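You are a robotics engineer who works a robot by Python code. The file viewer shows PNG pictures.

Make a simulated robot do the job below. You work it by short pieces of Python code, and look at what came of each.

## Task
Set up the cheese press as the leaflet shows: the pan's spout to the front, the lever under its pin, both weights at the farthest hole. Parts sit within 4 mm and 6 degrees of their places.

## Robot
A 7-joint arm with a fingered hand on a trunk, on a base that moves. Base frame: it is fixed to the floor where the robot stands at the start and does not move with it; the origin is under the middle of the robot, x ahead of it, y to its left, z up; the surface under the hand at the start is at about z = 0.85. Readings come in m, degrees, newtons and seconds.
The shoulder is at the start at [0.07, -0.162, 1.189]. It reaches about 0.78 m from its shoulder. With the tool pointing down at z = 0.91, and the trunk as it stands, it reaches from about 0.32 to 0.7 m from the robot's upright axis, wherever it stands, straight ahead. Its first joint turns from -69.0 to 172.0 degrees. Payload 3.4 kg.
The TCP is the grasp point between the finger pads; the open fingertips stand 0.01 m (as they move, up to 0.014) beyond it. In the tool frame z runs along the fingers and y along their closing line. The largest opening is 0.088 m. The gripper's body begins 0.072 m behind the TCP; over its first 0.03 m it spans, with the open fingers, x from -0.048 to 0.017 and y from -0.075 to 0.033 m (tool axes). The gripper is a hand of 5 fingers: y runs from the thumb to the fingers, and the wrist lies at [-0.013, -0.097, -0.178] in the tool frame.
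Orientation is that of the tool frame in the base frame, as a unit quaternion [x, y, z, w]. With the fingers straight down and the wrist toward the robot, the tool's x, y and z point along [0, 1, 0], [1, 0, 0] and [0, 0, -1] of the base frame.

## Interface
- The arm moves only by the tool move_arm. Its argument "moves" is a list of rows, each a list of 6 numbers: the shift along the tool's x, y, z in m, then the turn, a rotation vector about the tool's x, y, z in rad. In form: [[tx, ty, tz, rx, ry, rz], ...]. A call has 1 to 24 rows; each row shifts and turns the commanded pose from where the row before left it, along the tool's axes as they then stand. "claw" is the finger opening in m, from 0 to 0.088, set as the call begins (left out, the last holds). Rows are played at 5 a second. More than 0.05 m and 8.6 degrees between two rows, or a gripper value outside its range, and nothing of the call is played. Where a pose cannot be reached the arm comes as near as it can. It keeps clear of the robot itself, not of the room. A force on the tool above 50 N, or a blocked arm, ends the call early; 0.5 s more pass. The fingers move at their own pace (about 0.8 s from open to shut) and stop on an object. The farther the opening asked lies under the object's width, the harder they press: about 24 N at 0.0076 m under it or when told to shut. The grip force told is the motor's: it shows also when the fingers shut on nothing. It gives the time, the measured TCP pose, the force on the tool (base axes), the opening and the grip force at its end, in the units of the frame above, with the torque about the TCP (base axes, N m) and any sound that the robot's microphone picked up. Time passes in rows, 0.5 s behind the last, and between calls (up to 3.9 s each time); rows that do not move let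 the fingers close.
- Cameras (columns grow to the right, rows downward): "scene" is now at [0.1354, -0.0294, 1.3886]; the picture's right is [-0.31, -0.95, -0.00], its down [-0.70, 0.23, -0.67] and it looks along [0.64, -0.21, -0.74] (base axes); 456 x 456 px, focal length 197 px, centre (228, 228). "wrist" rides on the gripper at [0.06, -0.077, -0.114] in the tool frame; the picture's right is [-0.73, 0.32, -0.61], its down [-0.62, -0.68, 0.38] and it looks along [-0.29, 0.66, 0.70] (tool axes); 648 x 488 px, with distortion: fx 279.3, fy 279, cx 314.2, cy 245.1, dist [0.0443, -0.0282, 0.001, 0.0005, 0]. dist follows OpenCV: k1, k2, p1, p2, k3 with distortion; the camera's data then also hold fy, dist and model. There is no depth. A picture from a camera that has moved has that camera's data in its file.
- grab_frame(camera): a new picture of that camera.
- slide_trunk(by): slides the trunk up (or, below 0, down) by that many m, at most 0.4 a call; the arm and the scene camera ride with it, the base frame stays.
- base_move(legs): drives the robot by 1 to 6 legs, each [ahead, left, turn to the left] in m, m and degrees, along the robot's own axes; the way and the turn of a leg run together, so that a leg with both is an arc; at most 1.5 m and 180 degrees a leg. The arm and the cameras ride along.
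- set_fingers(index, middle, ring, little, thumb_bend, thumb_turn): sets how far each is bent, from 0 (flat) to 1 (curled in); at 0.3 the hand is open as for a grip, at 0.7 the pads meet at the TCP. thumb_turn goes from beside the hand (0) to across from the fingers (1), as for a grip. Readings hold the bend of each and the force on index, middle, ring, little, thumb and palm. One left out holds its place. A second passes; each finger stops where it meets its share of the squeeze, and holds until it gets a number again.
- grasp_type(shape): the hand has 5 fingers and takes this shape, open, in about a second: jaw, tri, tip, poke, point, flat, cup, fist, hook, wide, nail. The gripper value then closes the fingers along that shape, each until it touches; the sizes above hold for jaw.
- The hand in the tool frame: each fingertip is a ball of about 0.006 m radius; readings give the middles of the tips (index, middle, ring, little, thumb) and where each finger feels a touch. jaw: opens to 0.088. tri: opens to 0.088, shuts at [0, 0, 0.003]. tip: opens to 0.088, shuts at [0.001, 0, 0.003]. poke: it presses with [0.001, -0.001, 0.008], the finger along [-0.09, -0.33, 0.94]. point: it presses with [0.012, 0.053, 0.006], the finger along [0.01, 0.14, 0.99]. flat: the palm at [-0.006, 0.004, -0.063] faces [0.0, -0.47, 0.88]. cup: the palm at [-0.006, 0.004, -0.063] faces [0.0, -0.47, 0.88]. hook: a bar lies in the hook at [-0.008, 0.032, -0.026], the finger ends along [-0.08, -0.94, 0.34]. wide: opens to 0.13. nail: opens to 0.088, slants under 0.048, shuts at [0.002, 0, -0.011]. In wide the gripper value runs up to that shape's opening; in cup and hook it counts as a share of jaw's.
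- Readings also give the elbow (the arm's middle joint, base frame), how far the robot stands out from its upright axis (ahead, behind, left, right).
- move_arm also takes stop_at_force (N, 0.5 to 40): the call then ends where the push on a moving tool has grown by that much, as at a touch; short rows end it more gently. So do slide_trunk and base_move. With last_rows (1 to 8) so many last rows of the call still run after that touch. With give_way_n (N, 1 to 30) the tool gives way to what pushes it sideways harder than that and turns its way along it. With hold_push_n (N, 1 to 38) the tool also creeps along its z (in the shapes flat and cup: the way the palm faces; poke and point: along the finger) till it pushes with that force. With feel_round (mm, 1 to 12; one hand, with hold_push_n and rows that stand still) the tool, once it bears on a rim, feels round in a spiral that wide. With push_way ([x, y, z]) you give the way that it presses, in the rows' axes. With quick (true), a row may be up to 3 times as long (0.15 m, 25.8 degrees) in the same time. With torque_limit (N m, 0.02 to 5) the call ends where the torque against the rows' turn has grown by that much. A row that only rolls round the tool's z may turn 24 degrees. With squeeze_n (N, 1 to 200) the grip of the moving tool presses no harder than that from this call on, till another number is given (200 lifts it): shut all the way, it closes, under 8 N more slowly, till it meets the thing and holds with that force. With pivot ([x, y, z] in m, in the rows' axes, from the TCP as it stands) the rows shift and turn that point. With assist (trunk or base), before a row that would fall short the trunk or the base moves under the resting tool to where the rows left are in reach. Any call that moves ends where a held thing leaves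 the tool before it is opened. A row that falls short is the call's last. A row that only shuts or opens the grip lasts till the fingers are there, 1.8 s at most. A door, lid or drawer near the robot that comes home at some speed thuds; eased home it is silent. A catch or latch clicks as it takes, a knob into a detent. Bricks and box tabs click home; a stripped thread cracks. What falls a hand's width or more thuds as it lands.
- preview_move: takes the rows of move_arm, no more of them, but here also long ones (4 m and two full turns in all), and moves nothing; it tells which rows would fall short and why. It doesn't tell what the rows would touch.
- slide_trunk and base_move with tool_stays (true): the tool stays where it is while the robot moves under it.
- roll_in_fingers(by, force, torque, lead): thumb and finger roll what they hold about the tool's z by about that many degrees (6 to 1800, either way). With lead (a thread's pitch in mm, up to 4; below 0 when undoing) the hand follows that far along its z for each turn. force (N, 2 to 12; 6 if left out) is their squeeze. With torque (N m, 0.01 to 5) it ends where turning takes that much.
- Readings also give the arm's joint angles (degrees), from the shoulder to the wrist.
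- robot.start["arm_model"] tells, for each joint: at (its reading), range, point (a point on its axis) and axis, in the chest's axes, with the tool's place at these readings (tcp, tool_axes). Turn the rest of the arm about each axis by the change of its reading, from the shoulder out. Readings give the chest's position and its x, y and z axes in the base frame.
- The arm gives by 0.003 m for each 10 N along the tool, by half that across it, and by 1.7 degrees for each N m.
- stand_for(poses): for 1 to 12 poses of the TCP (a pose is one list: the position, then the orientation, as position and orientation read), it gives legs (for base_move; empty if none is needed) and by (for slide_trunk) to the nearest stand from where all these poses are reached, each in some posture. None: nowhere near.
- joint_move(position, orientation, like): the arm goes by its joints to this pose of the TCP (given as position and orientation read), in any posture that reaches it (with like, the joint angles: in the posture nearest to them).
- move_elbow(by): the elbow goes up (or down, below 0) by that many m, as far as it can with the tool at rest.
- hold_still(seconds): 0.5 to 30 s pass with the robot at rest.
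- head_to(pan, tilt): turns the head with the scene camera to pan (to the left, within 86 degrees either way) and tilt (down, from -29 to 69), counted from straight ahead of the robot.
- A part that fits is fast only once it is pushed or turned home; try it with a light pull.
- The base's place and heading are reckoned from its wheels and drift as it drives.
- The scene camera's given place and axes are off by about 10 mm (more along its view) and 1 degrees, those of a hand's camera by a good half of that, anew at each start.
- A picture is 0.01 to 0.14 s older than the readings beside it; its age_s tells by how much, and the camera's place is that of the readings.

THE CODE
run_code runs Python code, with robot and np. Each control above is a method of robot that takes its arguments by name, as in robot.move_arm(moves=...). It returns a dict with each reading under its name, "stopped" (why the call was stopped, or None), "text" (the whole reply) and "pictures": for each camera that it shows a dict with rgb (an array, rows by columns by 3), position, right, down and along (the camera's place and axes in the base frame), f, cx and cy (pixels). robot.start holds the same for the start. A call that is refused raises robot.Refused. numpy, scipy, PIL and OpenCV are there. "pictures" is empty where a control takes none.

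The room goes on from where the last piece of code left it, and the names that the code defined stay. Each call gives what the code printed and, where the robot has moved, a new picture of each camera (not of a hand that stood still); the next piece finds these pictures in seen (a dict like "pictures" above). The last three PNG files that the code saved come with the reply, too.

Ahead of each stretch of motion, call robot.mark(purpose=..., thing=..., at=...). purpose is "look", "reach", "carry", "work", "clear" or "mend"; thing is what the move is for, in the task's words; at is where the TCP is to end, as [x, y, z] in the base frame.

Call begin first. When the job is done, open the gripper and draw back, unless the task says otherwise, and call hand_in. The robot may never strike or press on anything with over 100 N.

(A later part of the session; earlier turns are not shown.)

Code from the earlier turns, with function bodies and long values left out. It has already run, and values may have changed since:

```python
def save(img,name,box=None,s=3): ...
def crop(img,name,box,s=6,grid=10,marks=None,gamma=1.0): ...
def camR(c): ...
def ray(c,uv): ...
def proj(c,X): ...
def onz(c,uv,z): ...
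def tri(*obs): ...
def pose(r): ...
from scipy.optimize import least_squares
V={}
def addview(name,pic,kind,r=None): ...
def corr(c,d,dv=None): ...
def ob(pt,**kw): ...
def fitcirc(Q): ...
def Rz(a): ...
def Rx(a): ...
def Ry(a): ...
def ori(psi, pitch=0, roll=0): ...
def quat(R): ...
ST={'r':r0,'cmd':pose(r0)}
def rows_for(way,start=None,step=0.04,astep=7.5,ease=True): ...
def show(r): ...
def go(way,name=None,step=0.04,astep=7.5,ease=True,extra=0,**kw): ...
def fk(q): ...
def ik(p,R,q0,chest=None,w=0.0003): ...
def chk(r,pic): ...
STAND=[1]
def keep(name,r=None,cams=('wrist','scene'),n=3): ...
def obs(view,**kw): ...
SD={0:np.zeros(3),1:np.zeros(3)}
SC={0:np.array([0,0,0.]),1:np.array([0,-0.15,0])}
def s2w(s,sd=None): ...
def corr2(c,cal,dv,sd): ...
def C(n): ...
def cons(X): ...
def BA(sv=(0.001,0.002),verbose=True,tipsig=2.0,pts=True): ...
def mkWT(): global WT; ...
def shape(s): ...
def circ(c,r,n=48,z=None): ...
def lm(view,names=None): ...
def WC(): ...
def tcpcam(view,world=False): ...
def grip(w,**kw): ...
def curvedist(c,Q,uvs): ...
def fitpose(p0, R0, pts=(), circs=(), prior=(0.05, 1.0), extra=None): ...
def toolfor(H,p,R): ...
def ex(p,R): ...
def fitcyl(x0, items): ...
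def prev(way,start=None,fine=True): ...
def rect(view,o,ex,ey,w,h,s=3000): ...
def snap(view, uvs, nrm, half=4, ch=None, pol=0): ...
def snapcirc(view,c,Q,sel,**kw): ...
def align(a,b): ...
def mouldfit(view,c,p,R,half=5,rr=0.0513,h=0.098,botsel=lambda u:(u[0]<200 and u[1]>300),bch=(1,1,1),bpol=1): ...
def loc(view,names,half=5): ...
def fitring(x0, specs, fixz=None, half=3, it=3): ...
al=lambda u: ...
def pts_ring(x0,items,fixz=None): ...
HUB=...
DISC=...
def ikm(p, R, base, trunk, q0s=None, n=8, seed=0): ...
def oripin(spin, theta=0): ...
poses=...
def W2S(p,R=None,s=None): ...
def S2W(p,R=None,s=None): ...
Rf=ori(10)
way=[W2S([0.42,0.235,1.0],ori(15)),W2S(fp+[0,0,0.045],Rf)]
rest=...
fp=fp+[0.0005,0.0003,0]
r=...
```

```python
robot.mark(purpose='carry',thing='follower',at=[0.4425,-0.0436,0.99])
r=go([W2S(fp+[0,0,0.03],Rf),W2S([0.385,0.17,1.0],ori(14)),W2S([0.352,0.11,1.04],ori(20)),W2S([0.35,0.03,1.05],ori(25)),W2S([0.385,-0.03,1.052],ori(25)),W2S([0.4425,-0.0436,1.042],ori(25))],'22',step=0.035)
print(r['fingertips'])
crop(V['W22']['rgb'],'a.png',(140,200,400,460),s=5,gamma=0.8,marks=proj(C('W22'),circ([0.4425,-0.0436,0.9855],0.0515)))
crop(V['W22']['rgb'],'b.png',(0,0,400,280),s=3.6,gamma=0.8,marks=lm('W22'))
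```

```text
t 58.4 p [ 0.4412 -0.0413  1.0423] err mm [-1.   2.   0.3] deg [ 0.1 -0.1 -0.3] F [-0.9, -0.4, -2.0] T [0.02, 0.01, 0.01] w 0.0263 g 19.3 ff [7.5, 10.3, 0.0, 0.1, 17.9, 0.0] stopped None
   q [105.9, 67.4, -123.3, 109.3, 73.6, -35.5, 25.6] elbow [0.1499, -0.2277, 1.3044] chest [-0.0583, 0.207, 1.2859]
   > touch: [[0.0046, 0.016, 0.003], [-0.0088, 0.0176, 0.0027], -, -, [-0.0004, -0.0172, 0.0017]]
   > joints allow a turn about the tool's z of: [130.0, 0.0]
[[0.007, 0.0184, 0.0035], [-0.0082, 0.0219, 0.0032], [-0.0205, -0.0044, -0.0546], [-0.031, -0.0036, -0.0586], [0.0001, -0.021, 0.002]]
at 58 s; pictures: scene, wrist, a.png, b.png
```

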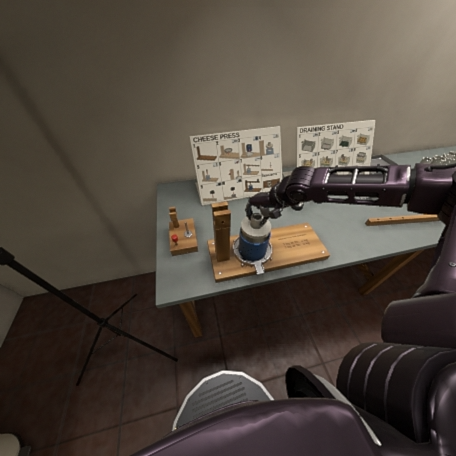

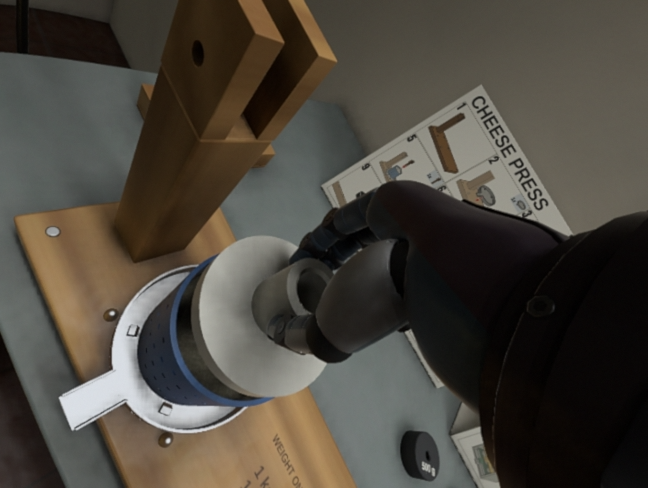

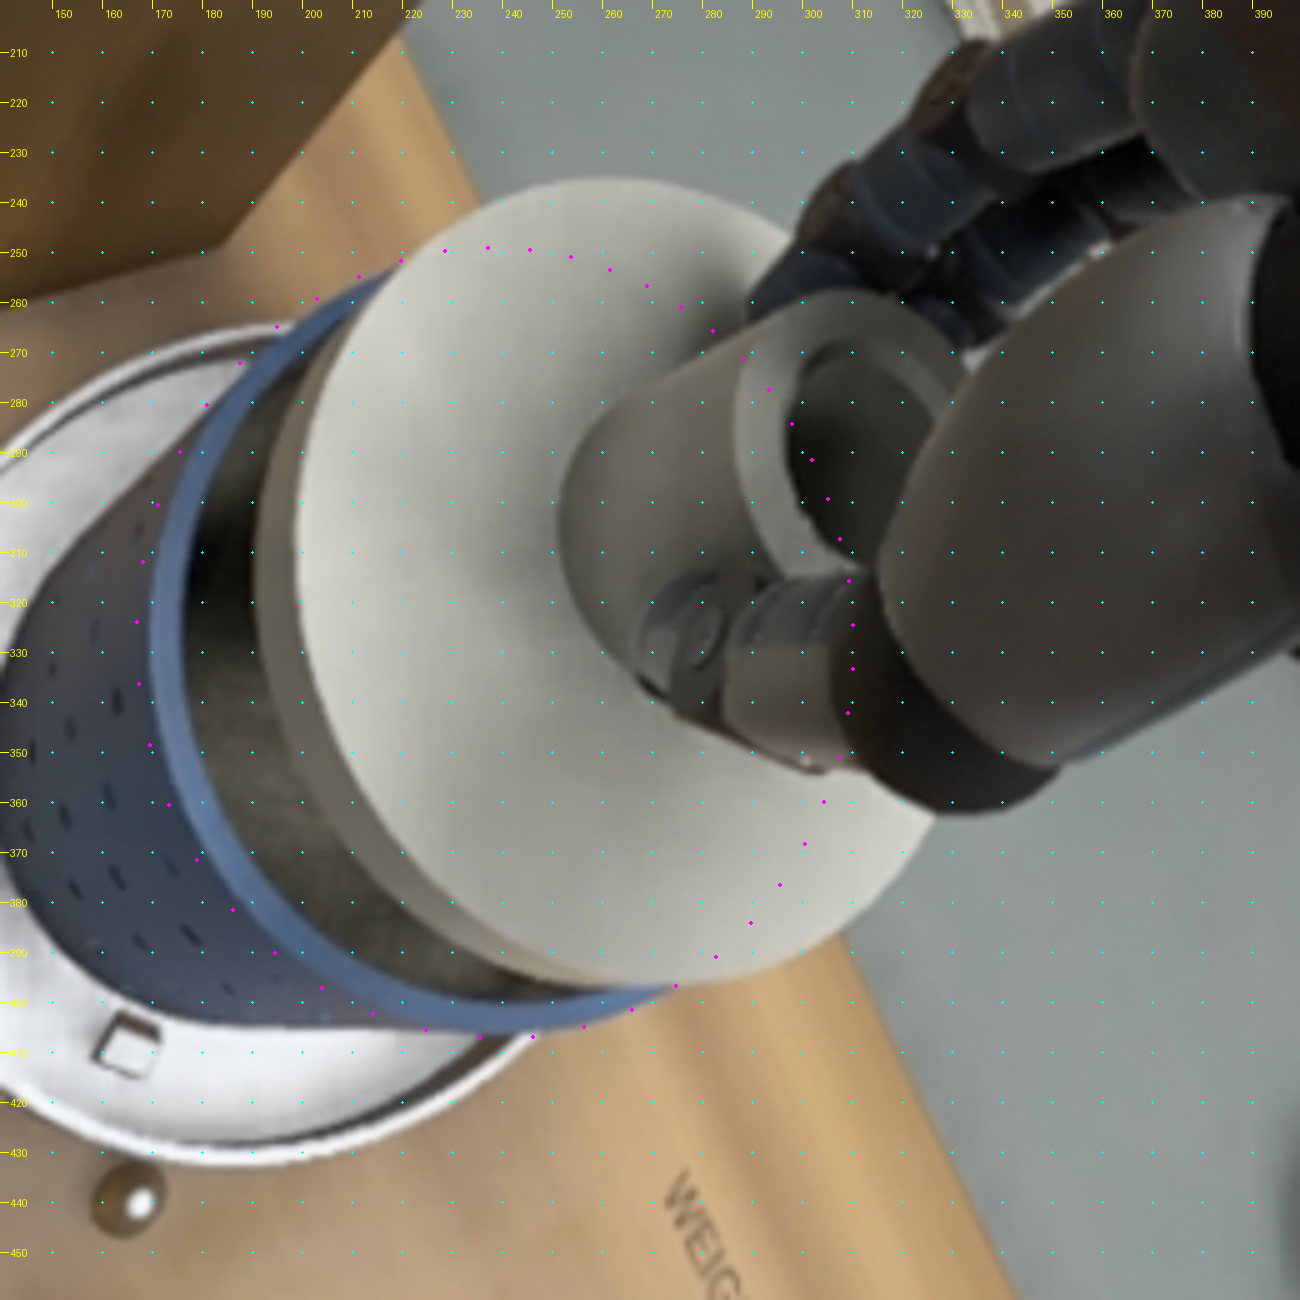

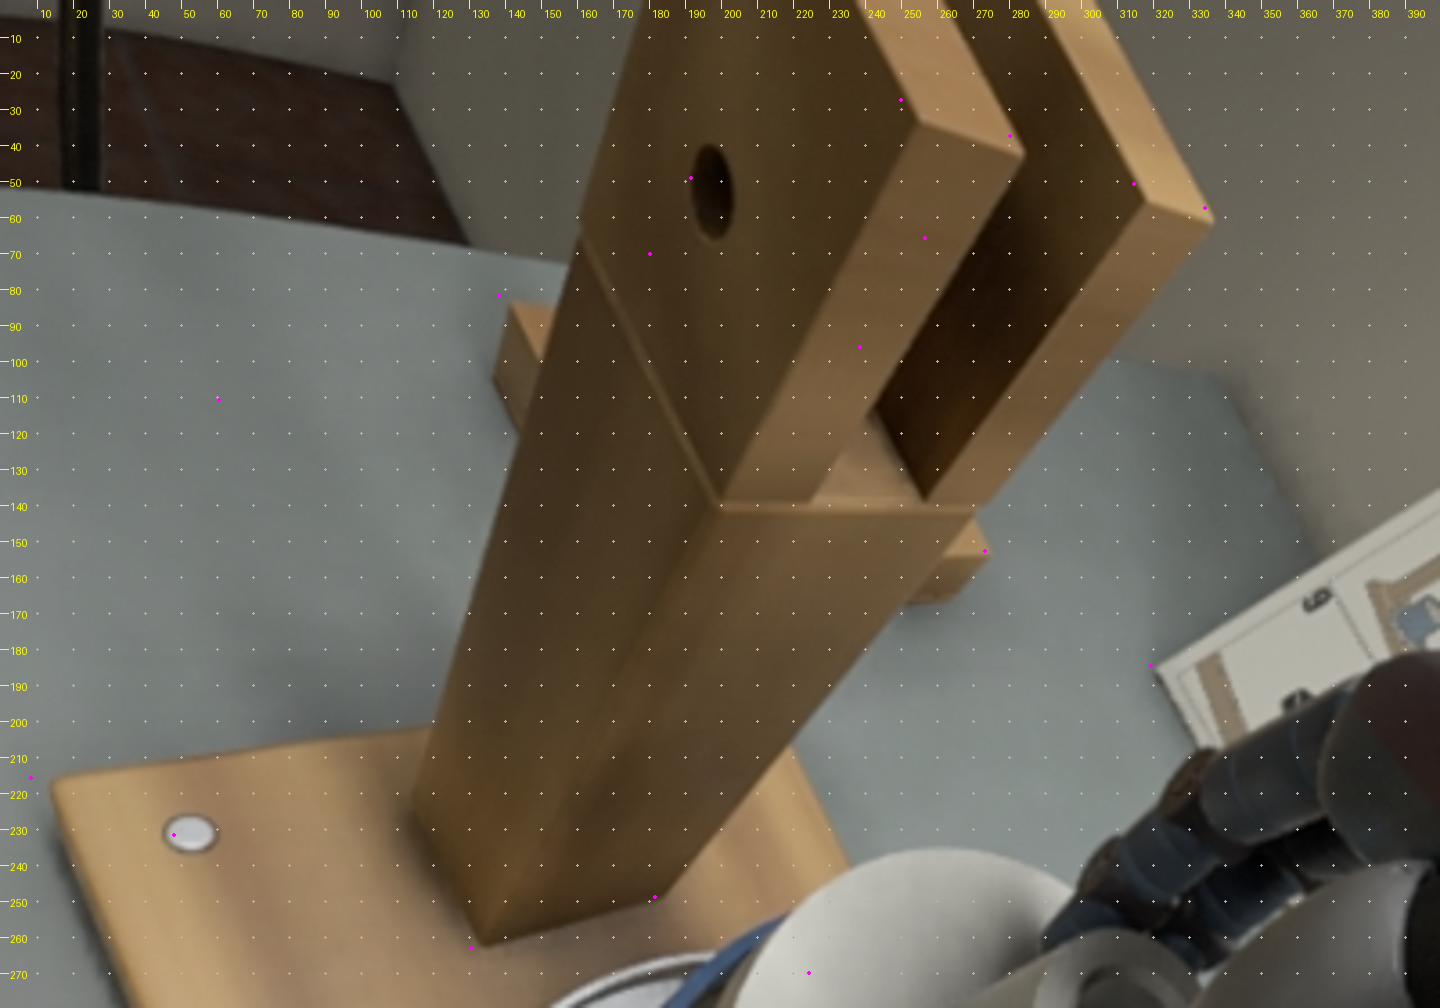

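```python
obs('W22',hole=(197.5,53),postFR=(254.7,33),postFRi=(284.5,42),postBRi=(318,55),postBR=(337.2,61.3),scrFL=(52.5,231),bFL=(13,216),postbotFR=(134,262.5),postbotBR=(184,249),sFR=(165.5,439.5),lfBL=(320.3,185.3),blkFL=(141.7,83.3),blkBR=(275,153.5))
obs('W20',blkFL=(280,197),pintop=(346.7,182),folltop=(265.3,311))
BA(sv=(0.0013,0.002),pts=['hole','folltop','pintop','blkFL'])
br=(1,1,1)
print('disc top');DISC=fitring([0.4394,0.194,0.8635,0.047],[('W20',lambda u:u[0]<275 and (u[1]<270 or u[1]>385 or u[0]<200),br,-1),('W16',lambda u:u[0]>2 and (u[1]>75 or u[0]<30),br,-1),('W18',lambda u:(u[1]>115 or u[0]<50),br,-1),('W8',lambda u:u[0]<213 and u[1]<150,br,-1)],half=4)
print('mould top');MT=fitring([0.4425,-0.0436,0.985,0.0515],[('W18',lambda u:u[1]<350,(-0.6,0,1),-1),('W22',lambda u:u[0]<210 or (u[1]>402 and u[0]<265),(-0.6,0,1),-1),('S19',al,(-0.6,0,1),-1),('S18',lambda u:u[1]>255,(-0.6,0,1),-1),('W16',lambda u:(u[1]<245 and 228<u[0]<315) or (260<u[1]<360 and u[0]<250),(-0.6,0,1),-1)])
```

```text
S0 33 rms 0.21 dv [ 0.2  0.5  0.3 -0.4 -0.5  0.1] []
S1 33 rms 0.21 dv [ 0.1 -0.1  0.4  0.4 -0.3 -0.3] []
S16 4 rms 0.14 dv [-0.1 -0.4 -0.2 -0.5  0.2 -0.4] []
S19 19 rms 0.25 dv [ 0.4  0.2 -0.2  0.7  0.1 -0.1] []
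S3 7 rms 0.12 dv [ 0.  -0.1  0.1  0.1 -0.5  0.1] []
S8 3 rms 0.15 dv [-0.4 -0.1 -0.2 -0.2  0.6  0.1] []
S9 3 rms 0.15 dv [-0.4 -0.1 -0.2 -0.2  0.6  0.1] []
W0 22 rms 0.27 dv [ 0.5  0.2  1.  -1.7  0.2  0.6] []
W1 15 rms 0.28 dv [-0.7 -0.1  2.  -0.6  0.7 -0.9] []
W10 5 rms 0.18 dv [ 0.3  0.3  0.9  0.8 -0.1  0.7] []
W11 3 rms 0.19 dv [ 0.4 -0.  -1.8 -0.7  0.6 -0.1] []
W15 10 rms 0.22 dv [-0.2  0.  -0.3  0.2 -0.9  0.9] []
W16 7 rms 0.16 dv [-0.8 -1.   0.3 -0.2  0.2  0.4] []
W18 15 rms 0.19 dv [-0.5  0.4  0.8 -0.1  0.6 -0.6] []
W19 2 rms 0.19 dv [ 0.5 -0.5 -0.7  0.3 -0.9 -0.9] []
W20 3 rms 0.14 dv [ 0.2  0.   1.2 -0.2 -0.4  0.6] []
W22 13 rms 0.15 dv [-1.2  0.3  0.5 -0.3  0.7  1.2] []
W3 26 rms 0.34 dv [ 0.3 -0.3  0.2  2.1  2.1 -0.3] [('folltop', [0.8, 1.3])]
W4 17 rms 0.33 dv [-0.1 -0.2 -0.6  0.   0.4 -0.9] [('folltop', [0.6, 1.5])]
W8 11 rms 0.16 dv [ 0.3  1.3 -0.1 -0.7 -0.1 -0. ] []
W9 8 rms 0.21 dv [ 0.7 -0.2 -0.7 -0.3 -0.2 -0.5] []
tip S0 0 [-0.9 -0.6]; tip S0 3 [ 0.2 -0.3]; tip S0 4 [-0.3 -0.7]; tip W0 0 [-1.5 -0.4]; tip W0 1 [-1.7  0.8]; tip W0 4 [ 2.6 -5.1]; tip S3 4 [0.7 0.4]; tip S3 0 [1.  0.9]; tip W4 0 [-0.7  2.2]; tip W4 1 [-2.9  1.6]; 
{'s': array([ 0.0002,  0.0078, -0.0039, -0.0101,  0.0182,  0.0053]), 'w': array([ 0.0068, -0.0004, -0.0061, -0.002 ,  0.0136, -0.0081])} {0: array([-0.0004, -0.0009, -0.0005]), 1: array([0., 0., 0.]), 2: array([-0.0008, -0.0004,  0.0016])}
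sd [0.0014 0.0013 0.0014 0.002  0.0022 0.0021 0.0007 0.0007 0.0009 0.0017 0.0014 0.0015]
hole [0.4298 0.0717 1.0832] [0.001  0.0009 0.0008]
pintop [0.553  0.2167 0.933 ] [0.0013 0.0012 0.001 ]
folltop [0.4382 0.1947 0.8995] [0.0012 0.0011 0.0009]
blkFL [0.5313 0.2432 0.8858] [0.0014 0.0013 0.0012]
disc top
[0.4395 0.1946 0.8638 0.0477] rms 0.64 140
mould top
[ 0.4447 -0.0441  0.9805  0.0533] rms 0.65 182
at 58 s; pictures: none, as the robot has not moved
```

```python
def fitring(x0,specs,fixz=None,half=3,it=3,viz=None,fixr=None):
    x=np.array(x0,float)
    for k in range(it):
        E=[(v,snapcirc(v,C(v),circ(x[:3],x[3],60),sel,ch=ch,pol=pol,half=half)) for v,sel,ch,pol in specs]
        def f(y):
            o=[curvedist(C(v),circ(y[:3],y[3],120),e) for v,e in E if len(e)]
            if fixz is not None:o.append([(y[2]-fixz)*1e4])
            if fixr is not None:o.append([(y[3]-fixr)*1e5])
            return np.concatenate(o)
        s=least_squares(f,x,x_scale=0.001,loss='soft_l1',f_scale=0.5);x=s.x;half=2
    print(x,[(v,len(e),np.sqrt((curvedist(C(v),circ(x[:3],x[3],120),e)**2).mean()).round(2)) for v,e in E if len(e)])
    if viz:
        for (v,e),nm in zip(E,viz):
            lo=np.maximum(e.min(0)-15,0).astype(int);hi=(e.max(0)+15).astype(int);crop(V[v]['rgb'],nm,(lo[0],lo[1],hi[0],hi[1]),s=5,marks=e,gamma=0.8)
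    return x
DISC=fitring([0.4394,0.1946,0.8635,0.047],[('W20',lambda u:u[0]<275 and (u[1]<270 or u[1]>385 or u[0]<200),br,-1),('W16',lambda u:u[0]>5 and (u[1]>75 or u[0]<30),br,-1),('W18',lambda u:(u[1]>115 or u[0]<50),br,-1),('W21',lambda u:u[0]<285,br,-1)],half=4,viz=['a.png'])
sp=[('W22',lambda u:(u[0]<205 and u[1]>262) or (u[1]>402 and u[0]<265),(-0.6,0,1),-1),('W18',lambda u:u[1]<345,(-0.6,0,1),-1),('W16',lambda u:(u[1]<245 and 228<u[0]<315) or (260<u[1]<360 and u[0]<250)or (u[1]>380 and 300<u[0]<372),(-0.6,0,1),-1)]
MT=fitring([0.4425,-0.0436,0.985,0.0515],sp[:2],viz=['b.png','c.png'])
MT=fitring([0.4425,-0.0436,0.985,0.0515],sp)
fitring([0.602,-0.117,0.95,0.0515],[('W11',lambda u:u[1]<345 and u[0]<308,(-0.6,0,1),-1),('W12a',lambda u:u[1]<340 and u[0]<325,(-0.6,0,1),-1),('W1',al,(-0.6,0,1),-1),('W0',al,(-0.6,0,1),-1)])
```

```text
[0.4399 0.1943 0.8642 0.0475] [('W20', 40, np.float64(0.44)), ('W16', 34, np.float64(0.83)), ('W18', 47, np.float64(0.94)), ('W21', 32, np.float64(0.99))]
[ 0.4409 -0.0433  0.9872  0.0513] [('W22', 22, np.float64(0.65)), ('W18', 43, np.float64(0.3))]
[ 0.4441 -0.0442  0.9815  0.0531] [('W22', 23, np.float64(0.66)), ('W18', 43, np.float64(0.51)), ('W16', 28, np.float64(0.52))]
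[ 0.6025 -0.1171  0.9498  0.0528] [('W11', 28, np.float64(1.09)), ('W12a', 20, np.float64(1.07)), ('W1', 60, np.float64(0.2)), ('W0', 60, np.float64(0.28))]
at 58 s; pictures: a.png, b.png, c.png
```

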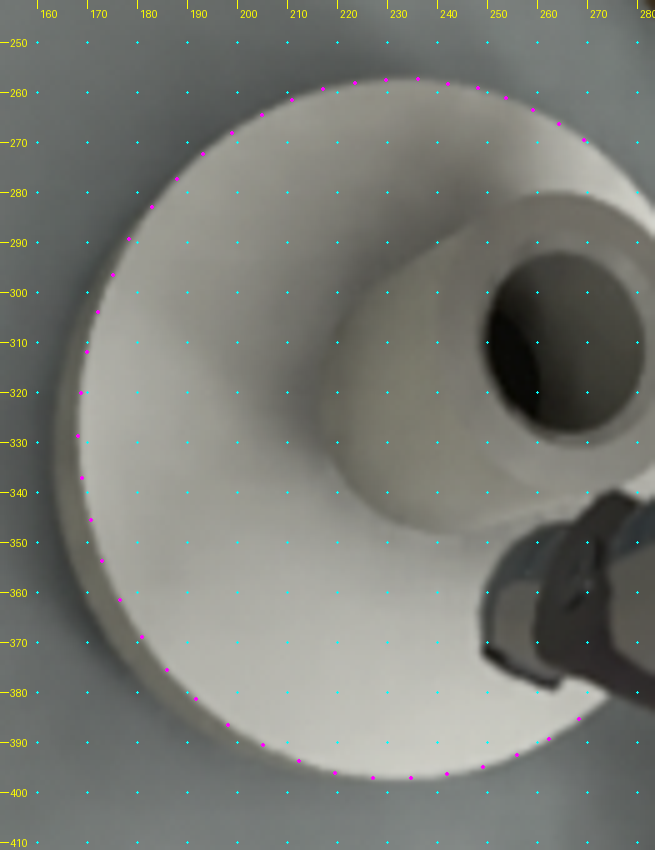

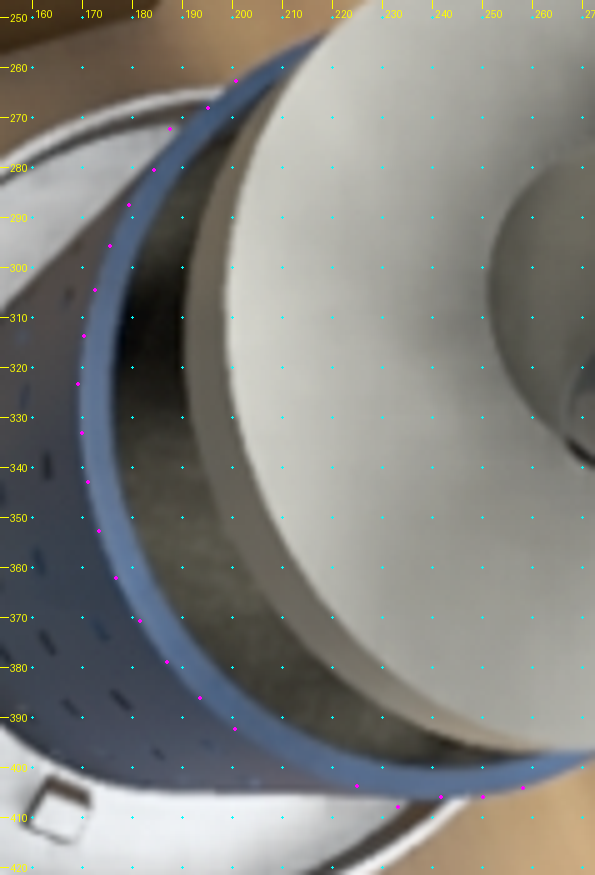

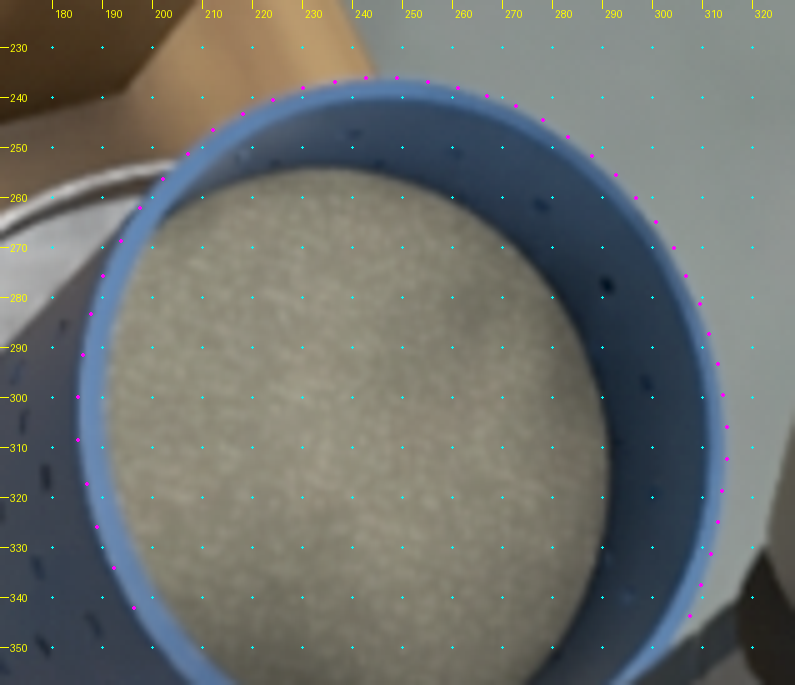

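```python
import io,contextlib,sys
def quiet(f,*a,**k):
    with contextlib.redirect_stdout(io.StringIO()): return f(*a,**k)
def folfit(view,p,R,rd=0.0472,hub=0.0362,half=4,th=0.012):
    c=C(view)
    for it in range(3):
        top=snapcirc(view,c,circ([0,0,0],rd,60)@R.T+p,lambda u:(u[1]<255 and u[0]<290) or u[0]<260 or u[1]>368,ch=br,pol=-1,half=half)
        h=snapcirc(view,c,circ([0,0,hub],0.019,40)@R.T+p,lambda u:u[0]<297 and 272<u[1]<312,ch=br,pol=-1,half=half)
        hb=snapcirc(view,c,circ([0,0,0],0.019,40)@R.T+p,lambda u:u[0]<264 and 285<u[1]<330,ch=br,pol=1,half=half)
        p,R=(quiet if it<2 else lambda f,*a,**k:f(*a,**k))(fitpose,p,R,(),[(c,rd,0,top,0.5),(c,0.019,hub,h,0.5),(c,0.019,0,hb,0.7)],prior=(0.05,0.2));half=2.5
    return p,R
for v in('W21','W22'):
    pt,Rt=tcpcam(v,True);pf,Rf2=folfit(v,pt+Rt@[-0.001,0,0.025],np.eye(3));print(v,pt,pf,Rf2[:,2],Rt.T@(pf-pt),Rt.T@Rf2[:,2])
for z in (0.982,0.9835,0.985): MT=fitring([0.4425,-0.0436,z,0.052],sp[:2],fixz=z)
```

```text
res [ 0.2  0.8  1.   0.6  0.8 -0.   0.1 -0.7 -1.6 -1.9 -3.8 -3.8 -3.7 -3.7  1.3  2.8  3.8  5.2  5.2  5.1  5.1 -0.5  5.  -4.1 -4.1 -4.1 -4.1 -3.6 -2.1 -0.6  0.4
  0.4  0.9  1.3  1.3  1.2  0.6  0.  -0.6 -4.6 -2.4 -5.1  3.7  1.   3.4 -1.7  3.3 -2.8  3.   1.2 -1.7  1.1  1.1  1.  -2.9]
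sd [0.0001 0.0001 0.0002 0.0064 0.0055 0.076 ]
W21 [0.4385 0.197  0.8881] [0.4392 0.1953 0.865 ] [-0.0401  0.0655  0.997 ] [-0.0018  0.0004  0.0231] [ 0.0722 -0.026  -0.9971]
res [ 0.1  0.1  0.6  0.7  0.7  0.3 -0.2 -0.6 -1.1 -2.6 -4.  -4.  -4.  -0.   1.   1.9  2.9  2.8  3.2  3.1  2.5  2.5  1.4  1.3  0.7  0.2 -0.3 -1.3 -1.8 -3.8 -4.7
 -4.6 -3.5 -1.   0.6  1.7  2.3  3.4  3.4 -3.9  0.4  0.2 -1.   1.2 -5.  -2.2 -2.9 -3.   2.7  3.4 -0.6  3.3  3.2  3.1 -2.3]
sd [0.0003 0.0001 0.0004 0.0084 0.0049 0.1184]
W22 [ 0.4396 -0.0405  1.0437] [ 0.4393 -0.0426  1.0196] [-0.0591 -0.0276  0.9979] [-0.0019 -0.0012  0.0241] [ 0.0017 -0.063  -0.998 ]
[ 0.4438 -0.0438  0.982   0.0529] [('W22', 22, np.float64(0.66)), ('W18', 43, np.float64(0.35))]
[ 0.443  -0.0436  0.9835  0.0524] [('W22', 22, np.float64(0.66)), ('W18', 43, np.float64(0.31))]
[ 0.4421 -0.0435  0.985   0.052 ] [('W22', 22, np.float64(0.65)), ('W18', 43, np.float64(0.29))]
at 58 s; pictures: none, as the robot has not moved
```

```python
c=C('W22');pt,Rt=tcpcam('W22',True)
top=[(261,235),(240,238.7),(220,251.5),(207,273),(199,307),(204,340),(218,367),(240,388.5),(270,396.7),(300,390),(320,373),(285,240)]
bot=[(190.3,315),(195,348),(210,375),(225,388.5),(196,280)];ht=[(286.5,285),(289,270),(305,257.3),(322,262),(292,307)];hb=[(251.3,304),(256,286),(258,325)]
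for rd in (0.046,0.0465,0.047):
    pf,Rf2=fitpose(pt+Rt@[-0.001,0,0.025],np.eye(3),(),[(c,rd,0,top,0.5),(c,rd,-0.011,bot,1),(c,0.019,0.036,ht,0.5),(c,0.019,0,hb,0.7)],prior=(0.05,0.2))
    print(rd,pf,Rf2[:,2],Rt.T@(pf-pt))
for z in (0.862,0.863,0.864):
    fitring([0.4394,0.1946,z,0.047],[('W20',lambda u:u[0]<275 and (u[1]<270 or u[1]>385 or u[0]<200),br,-1)],half=4,fixz=z)
    fitring([0.4394,0.1946,z,0.047],[('W16',lambda u:u[0]>5 and (u[1]>75 or u[0]<30),br,-1),('W18',lambda u:(u[1]>115 or u[0]<50),br,-1)],half=4,fixz=z)
```

```text
res [ 0.6  1.5  2.2 -1.3 -1.  -1.3 -1.2  1.2 -0.8 -0.1  0.8  0.1  0.3  1.6  2.6  2.8  1.9  0.8  2.1 -0.6 -3.9 -0.8 -2.8 -0.8 -4.4]
sd [0.0001 0.0001 0.0003 0.0043 0.0057 0.1054]
0.046 [ 0.4389 -0.0426  1.024 ] [ 0.0101 -0.0244  0.9997] [-0.0016 -0.0016  0.0197]
res [ 0.5  1.3  1.8 -1.6 -1.2 -1.3 -1.   1.3 -0.8 -0.2  0.6  0.2  0.2  1.7  2.7  2.8  1.8  0.7  1.9 -0.4 -3.1 -0.5 -2.3 -0.4 -3.8]
sd [0.0001 0.0001 0.0003 0.0043 0.0057 0.1074]
0.0465 [ 0.4398 -0.0427  1.0226] [ 0.0135 -0.0215  0.9997] [-0.0022 -0.0008  0.0211]
res [ 0.4  1.   1.5 -2.  -1.4 -1.3 -0.9  1.5 -0.8 -0.4  0.4  0.3  0.2  1.7  2.7  2.8  1.7  0.6  1.7 -0.1 -2.2 -0.2 -1.9 -0.1 -3.2]
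sd [0.0001 0.0001 0.0003 0.0044 0.0057 0.1074]
0.047 [ 0.4408 -0.0429  1.0212] [ 0.0169 -0.0185  0.9997] [-0.0027 -0.      0.0224]
[0.4412 0.194  0.862  0.0483] [('W20', 40, np.float64(0.13))]
[0.4397 0.1959 0.862  0.0481] [('W16', 35, np.float64(0.18)), ('W18', 48, np.float64(0.18))]
[0.4408 0.1942 0.863  0.0481] [('W20', 40, np.float64(0.12))]
[0.4394 0.1951 0.863  0.048 ] [('W16', 35, np.float64(0.14)), ('W18', 48, np.float64(0.14))]
[0.4403 0.1944 0.864  0.0478] [('W20', 40, np.float64(0.11))]
[0.439  0.1943 0.864  0.0478] [('W16', 35, np.float64(0.12)), ('W18', 48, np.float64(0.13))]
at 58 s; pictures: none, as the robot has not moved
```

```python
p_,R_=ST['cmd']
d=np.array([0.0008,-0.0005,0])
r=go([(p_+d+[0,0,-0.012],R_),(p_+d+[0,0,-0.062],R_)],'23',step=0.006,stop_at_force=4)
print(tcpcam('W23',True)[0])
crop(V['W23']['rgb'],'a.png',(140,200,400,460),s=5,gamma=0.8)
```

```text
t 60.4 p [ 0.4421 -0.0429  1.0168] err mm [-0.9  0.9 36.8] deg [ 0.  -0.2 -0.4] F [-0.1, -0.1, -1.4] T [0.02, -0.02, -0.02] w 0.0256 g 21.9 ff [8.6, 11.3, 0.0, 0.1, 20.0, 0.1] stopped stopped in row 7: the force on the tool changed by as much as was asked; the commanded pose now lies on the row's line, as far along as the tool got
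   q [101.4, 66.5, -123.2, 107.4, 69.7, -32.2, 27.6] elbow [0.1586, -0.2273, 1.2992] chest [-0.058, 0.207, 1.2858]
   > touch: [[0.0047, 0.0162, 0.0032], [-0.0082, 0.0182, 0.003], -, -, [0.0003, -0.0169, 0.0018]]
   > joints allow a turn about the tool's z of: [130.0, 0.0]
   > stopped in row 7: the force on the tool changed by as much as was asked; the commanded pose now lies on the row's line, as far along as the tool got
[ 0.4422 -0.0438  1.0171]
at 60 s; pictures: scene, wrist, a.png
```

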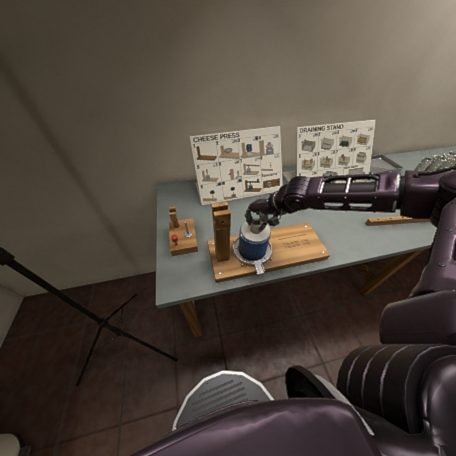

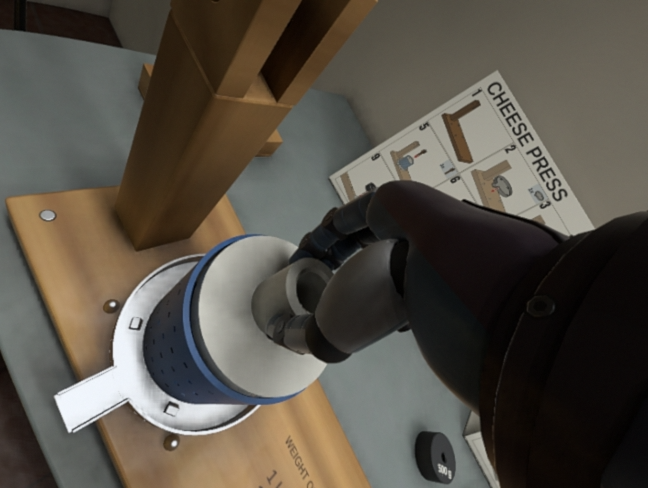

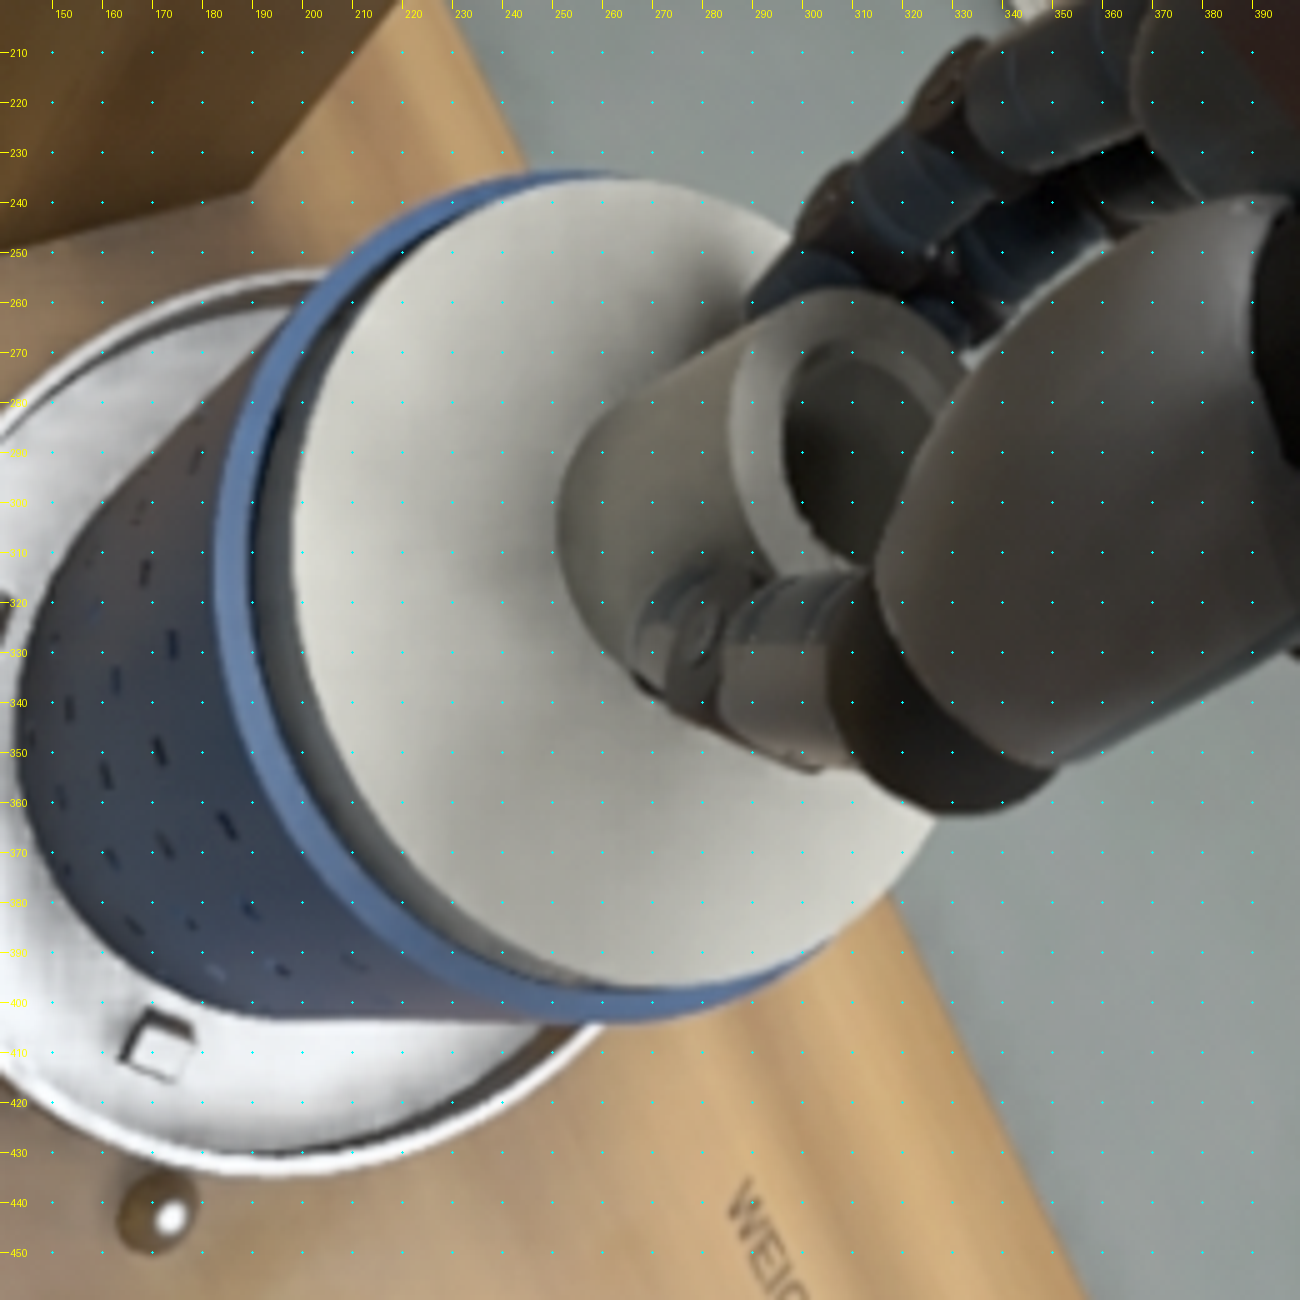

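```python
obs('W23',scrFL=(47.7,215.5),sFL=(112,305.3),sFR=(172,442.5),postbotFR=(136,250.3),postbotBR=(189.5,237.5))
crop(V['W23']['rgb'],'b.png',(0,170,200,330),s=6,gamma=0.8,marks=lm('W23'))
BA(sv=(0.0013,0.002),verbose=False)
c=C('W23');pt,Rt=tcpcam('W23',True);print(pt)
for z in (0.982,0.984,0.986):
  MT=fitring([0.4425,-0.0436,z,0.052],[('W23',lambda u:(u[0]<250 and u[1]<258) or (u[0]<215 and 285<u[1]<385),(0,0.5,1),-1),('W23',lambda u:(u[1]>395 and 262<u[0]<295),(1,0,-0.5),1)],fixz=z)
  fitring([MT[0],MT[1],z,0.049],[('W23',lambda u:(u[0]<235 and u[1]<385),(0,0.5,1),1)],fixz=z,half=2)
top=snapcirc('W23',c,circ(pt+Rt@[-0.0035,0.001,0.0244],0.0477,60),lambda u:(u[1]<255 and u[0]<290) or u[0]<235 or (u[1]>368 and u[0]>265),ch=br,pol=-1,half=4)
for rd in (0.0472,0.0477):
    pf,Rf2=fitpose(pt+Rt@[-0.0035,0.001,0.0244],np.eye(3),(),[(c,rd,0,top,0.3)],prior=(0.05,0.2));print(rd,pf,Rf2[:,2])
crop(V['W23']['rgb'],'a.png',(175,225,335,410),s=7,gamma=0.6,marks=top)
```

```text
[ 0.4413 -0.0425  1.017 ]
[ 0.4458 -0.0441  0.982   0.0531] [('W23', 18, np.float64(0.46)), ('W23', 4, np.float64(0.23))]
[ 0.4454 -0.0446  0.982   0.0497] [('W23', 19, np.float64(0.19))]
[ 0.4444 -0.0439  0.984   0.0524] [('W23', 18, np.float64(0.46)), ('W23', 4, np.float64(0.26))]
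[ 0.444  -0.0443  0.984   0.049 ] [('W23', 19, np.float64(0.19))]
[ 0.4431 -0.0436  0.986   0.0516] [('W23', 18, np.float64(0.54)), ('W23', 4, np.float64(0.22))]
[ 0.4428 -0.0441  0.986   0.0485] [('W23', 19, np.float64(0.17))]
res [ 0.5  0.3  0.2  0.1 -0.9 -0.9 -0.1 -0.   0.  -0.6  0.4  0.7  1.   0.5  0.   0.4 -0.1 -1.4 -0.2 -0.7  0.3 -0.3 -0.2 -0.1  0.8 -0.1  0.6  0.5 -0.6  0.  -0.2
 -0.3 -0.4  0.3  0.2  0.2]
sd [0.0003 0.0001 0.0004 0.0036 0.0045 0.1826]
0.0472 [ 0.4429 -0.0449  0.9941] [ 0.0095 -0.0031  0.9999]
res [ 0.5  0.3  0.2  0.1 -0.9 -0.9 -0.1 -0.   0.  -0.6  0.4  0.7  1.   0.5  0.   0.4 -0.1 -1.4 -0.2 -0.7  0.3 -0.3 -0.2 -0.1  0.8 -0.1  0.6  0.5 -0.6  0.  -0.2
 -0.3 -0.4  0.3  0.2  0.2]
sd [0.0002 0.0001 0.0003 0.0036 0.0045 0.1991]
0.0477 [ 0.4439 -0.0451  0.9926] [ 0.0096 -0.0031  0.9999]
at 60 s; pictures: b.png, a.png
```

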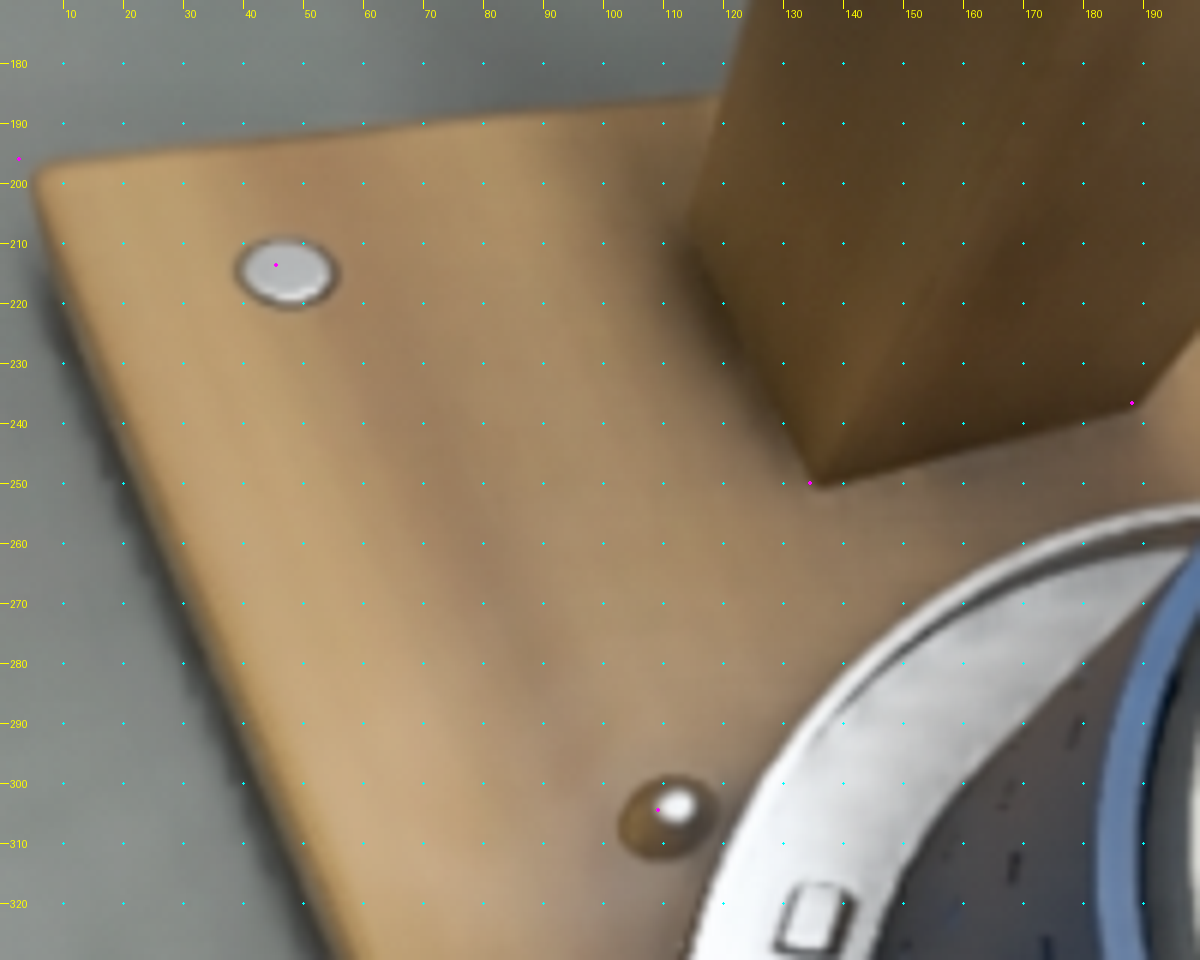

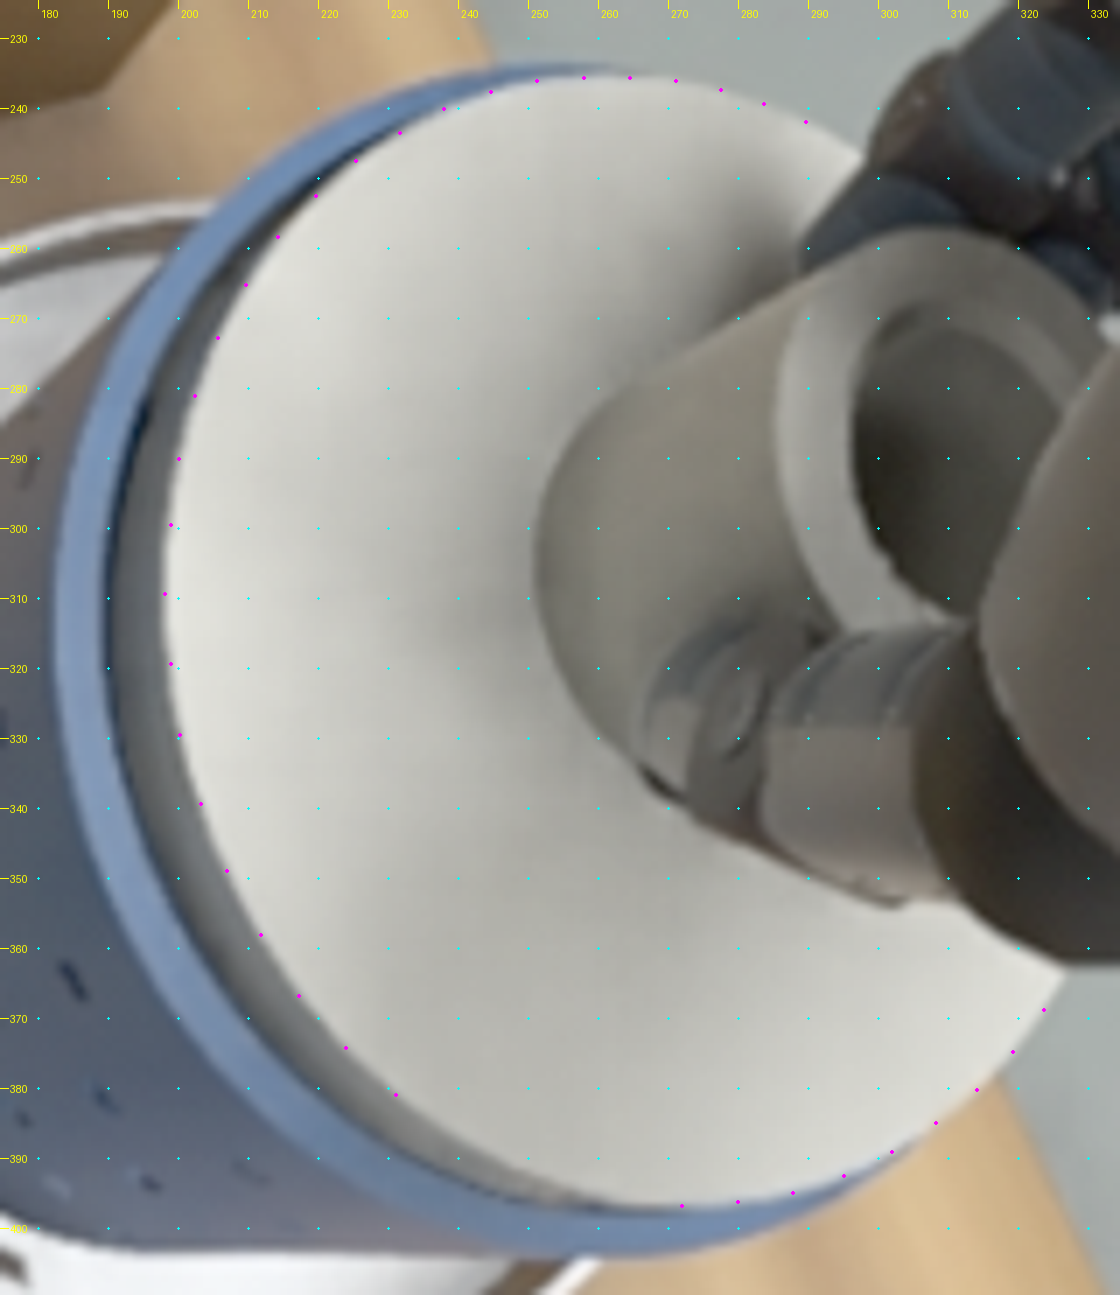

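```python
p_=ST['cmd'][0];R_=ST['cmd'][1]
d=np.array([0.0003,0.0012,0])
r=go([(p_+d+[0,0,0.001],R_),(p_+d+[0,0,-0.005],R_),(p_+d+[0,0,-0.037],R_)],'24',step=0.004,stop_at_force=5,ease=False)
print(tcpcam('W24',True)[0])
crop(V['W24']['rgb'],'a.png',(160,200,360,420),s=6,gamma=0.7)
```

```text
t 62.7 p [ 0.4429 -0.042   0.9924] err mm [ 0.5 -0.3 12.6] deg [0. 0. 0.] F [0.6, -0.4, -0.8] T [0.01, 0.02, 0.05] w 0.0262 g 19.7 ff [6.8, 10.8, 0.1, 0.1, 17.4, 0.1] stopped stopped in row 9: the force on the tool changed by as much as was asked; the commanded pose now lies on the row's line, as far along as the tool got
   q [96.8, 65.1, -122.6, 105.6, 65.4, -29.3, 30.5] elbow [0.1628, -0.2219, 1.2886] chest [-0.0581, 0.2072, 1.2858]
   > touch: [[0.006, 0.0147, 0.003], [-0.0072, 0.0181, 0.0027], -, -, [0.0002, -0.0182, 0.0017]]
   > joints allow a turn about the tool's z of: [140.0, 0.0]
   > stopped in row 9: the force on the tool changed by as much as was asked; the commanded pose now lies on the row's line, as far along as the tool got
[ 0.4425 -0.0412  0.9937]
at 63 s; pictures: scene, wrist, a.png
```

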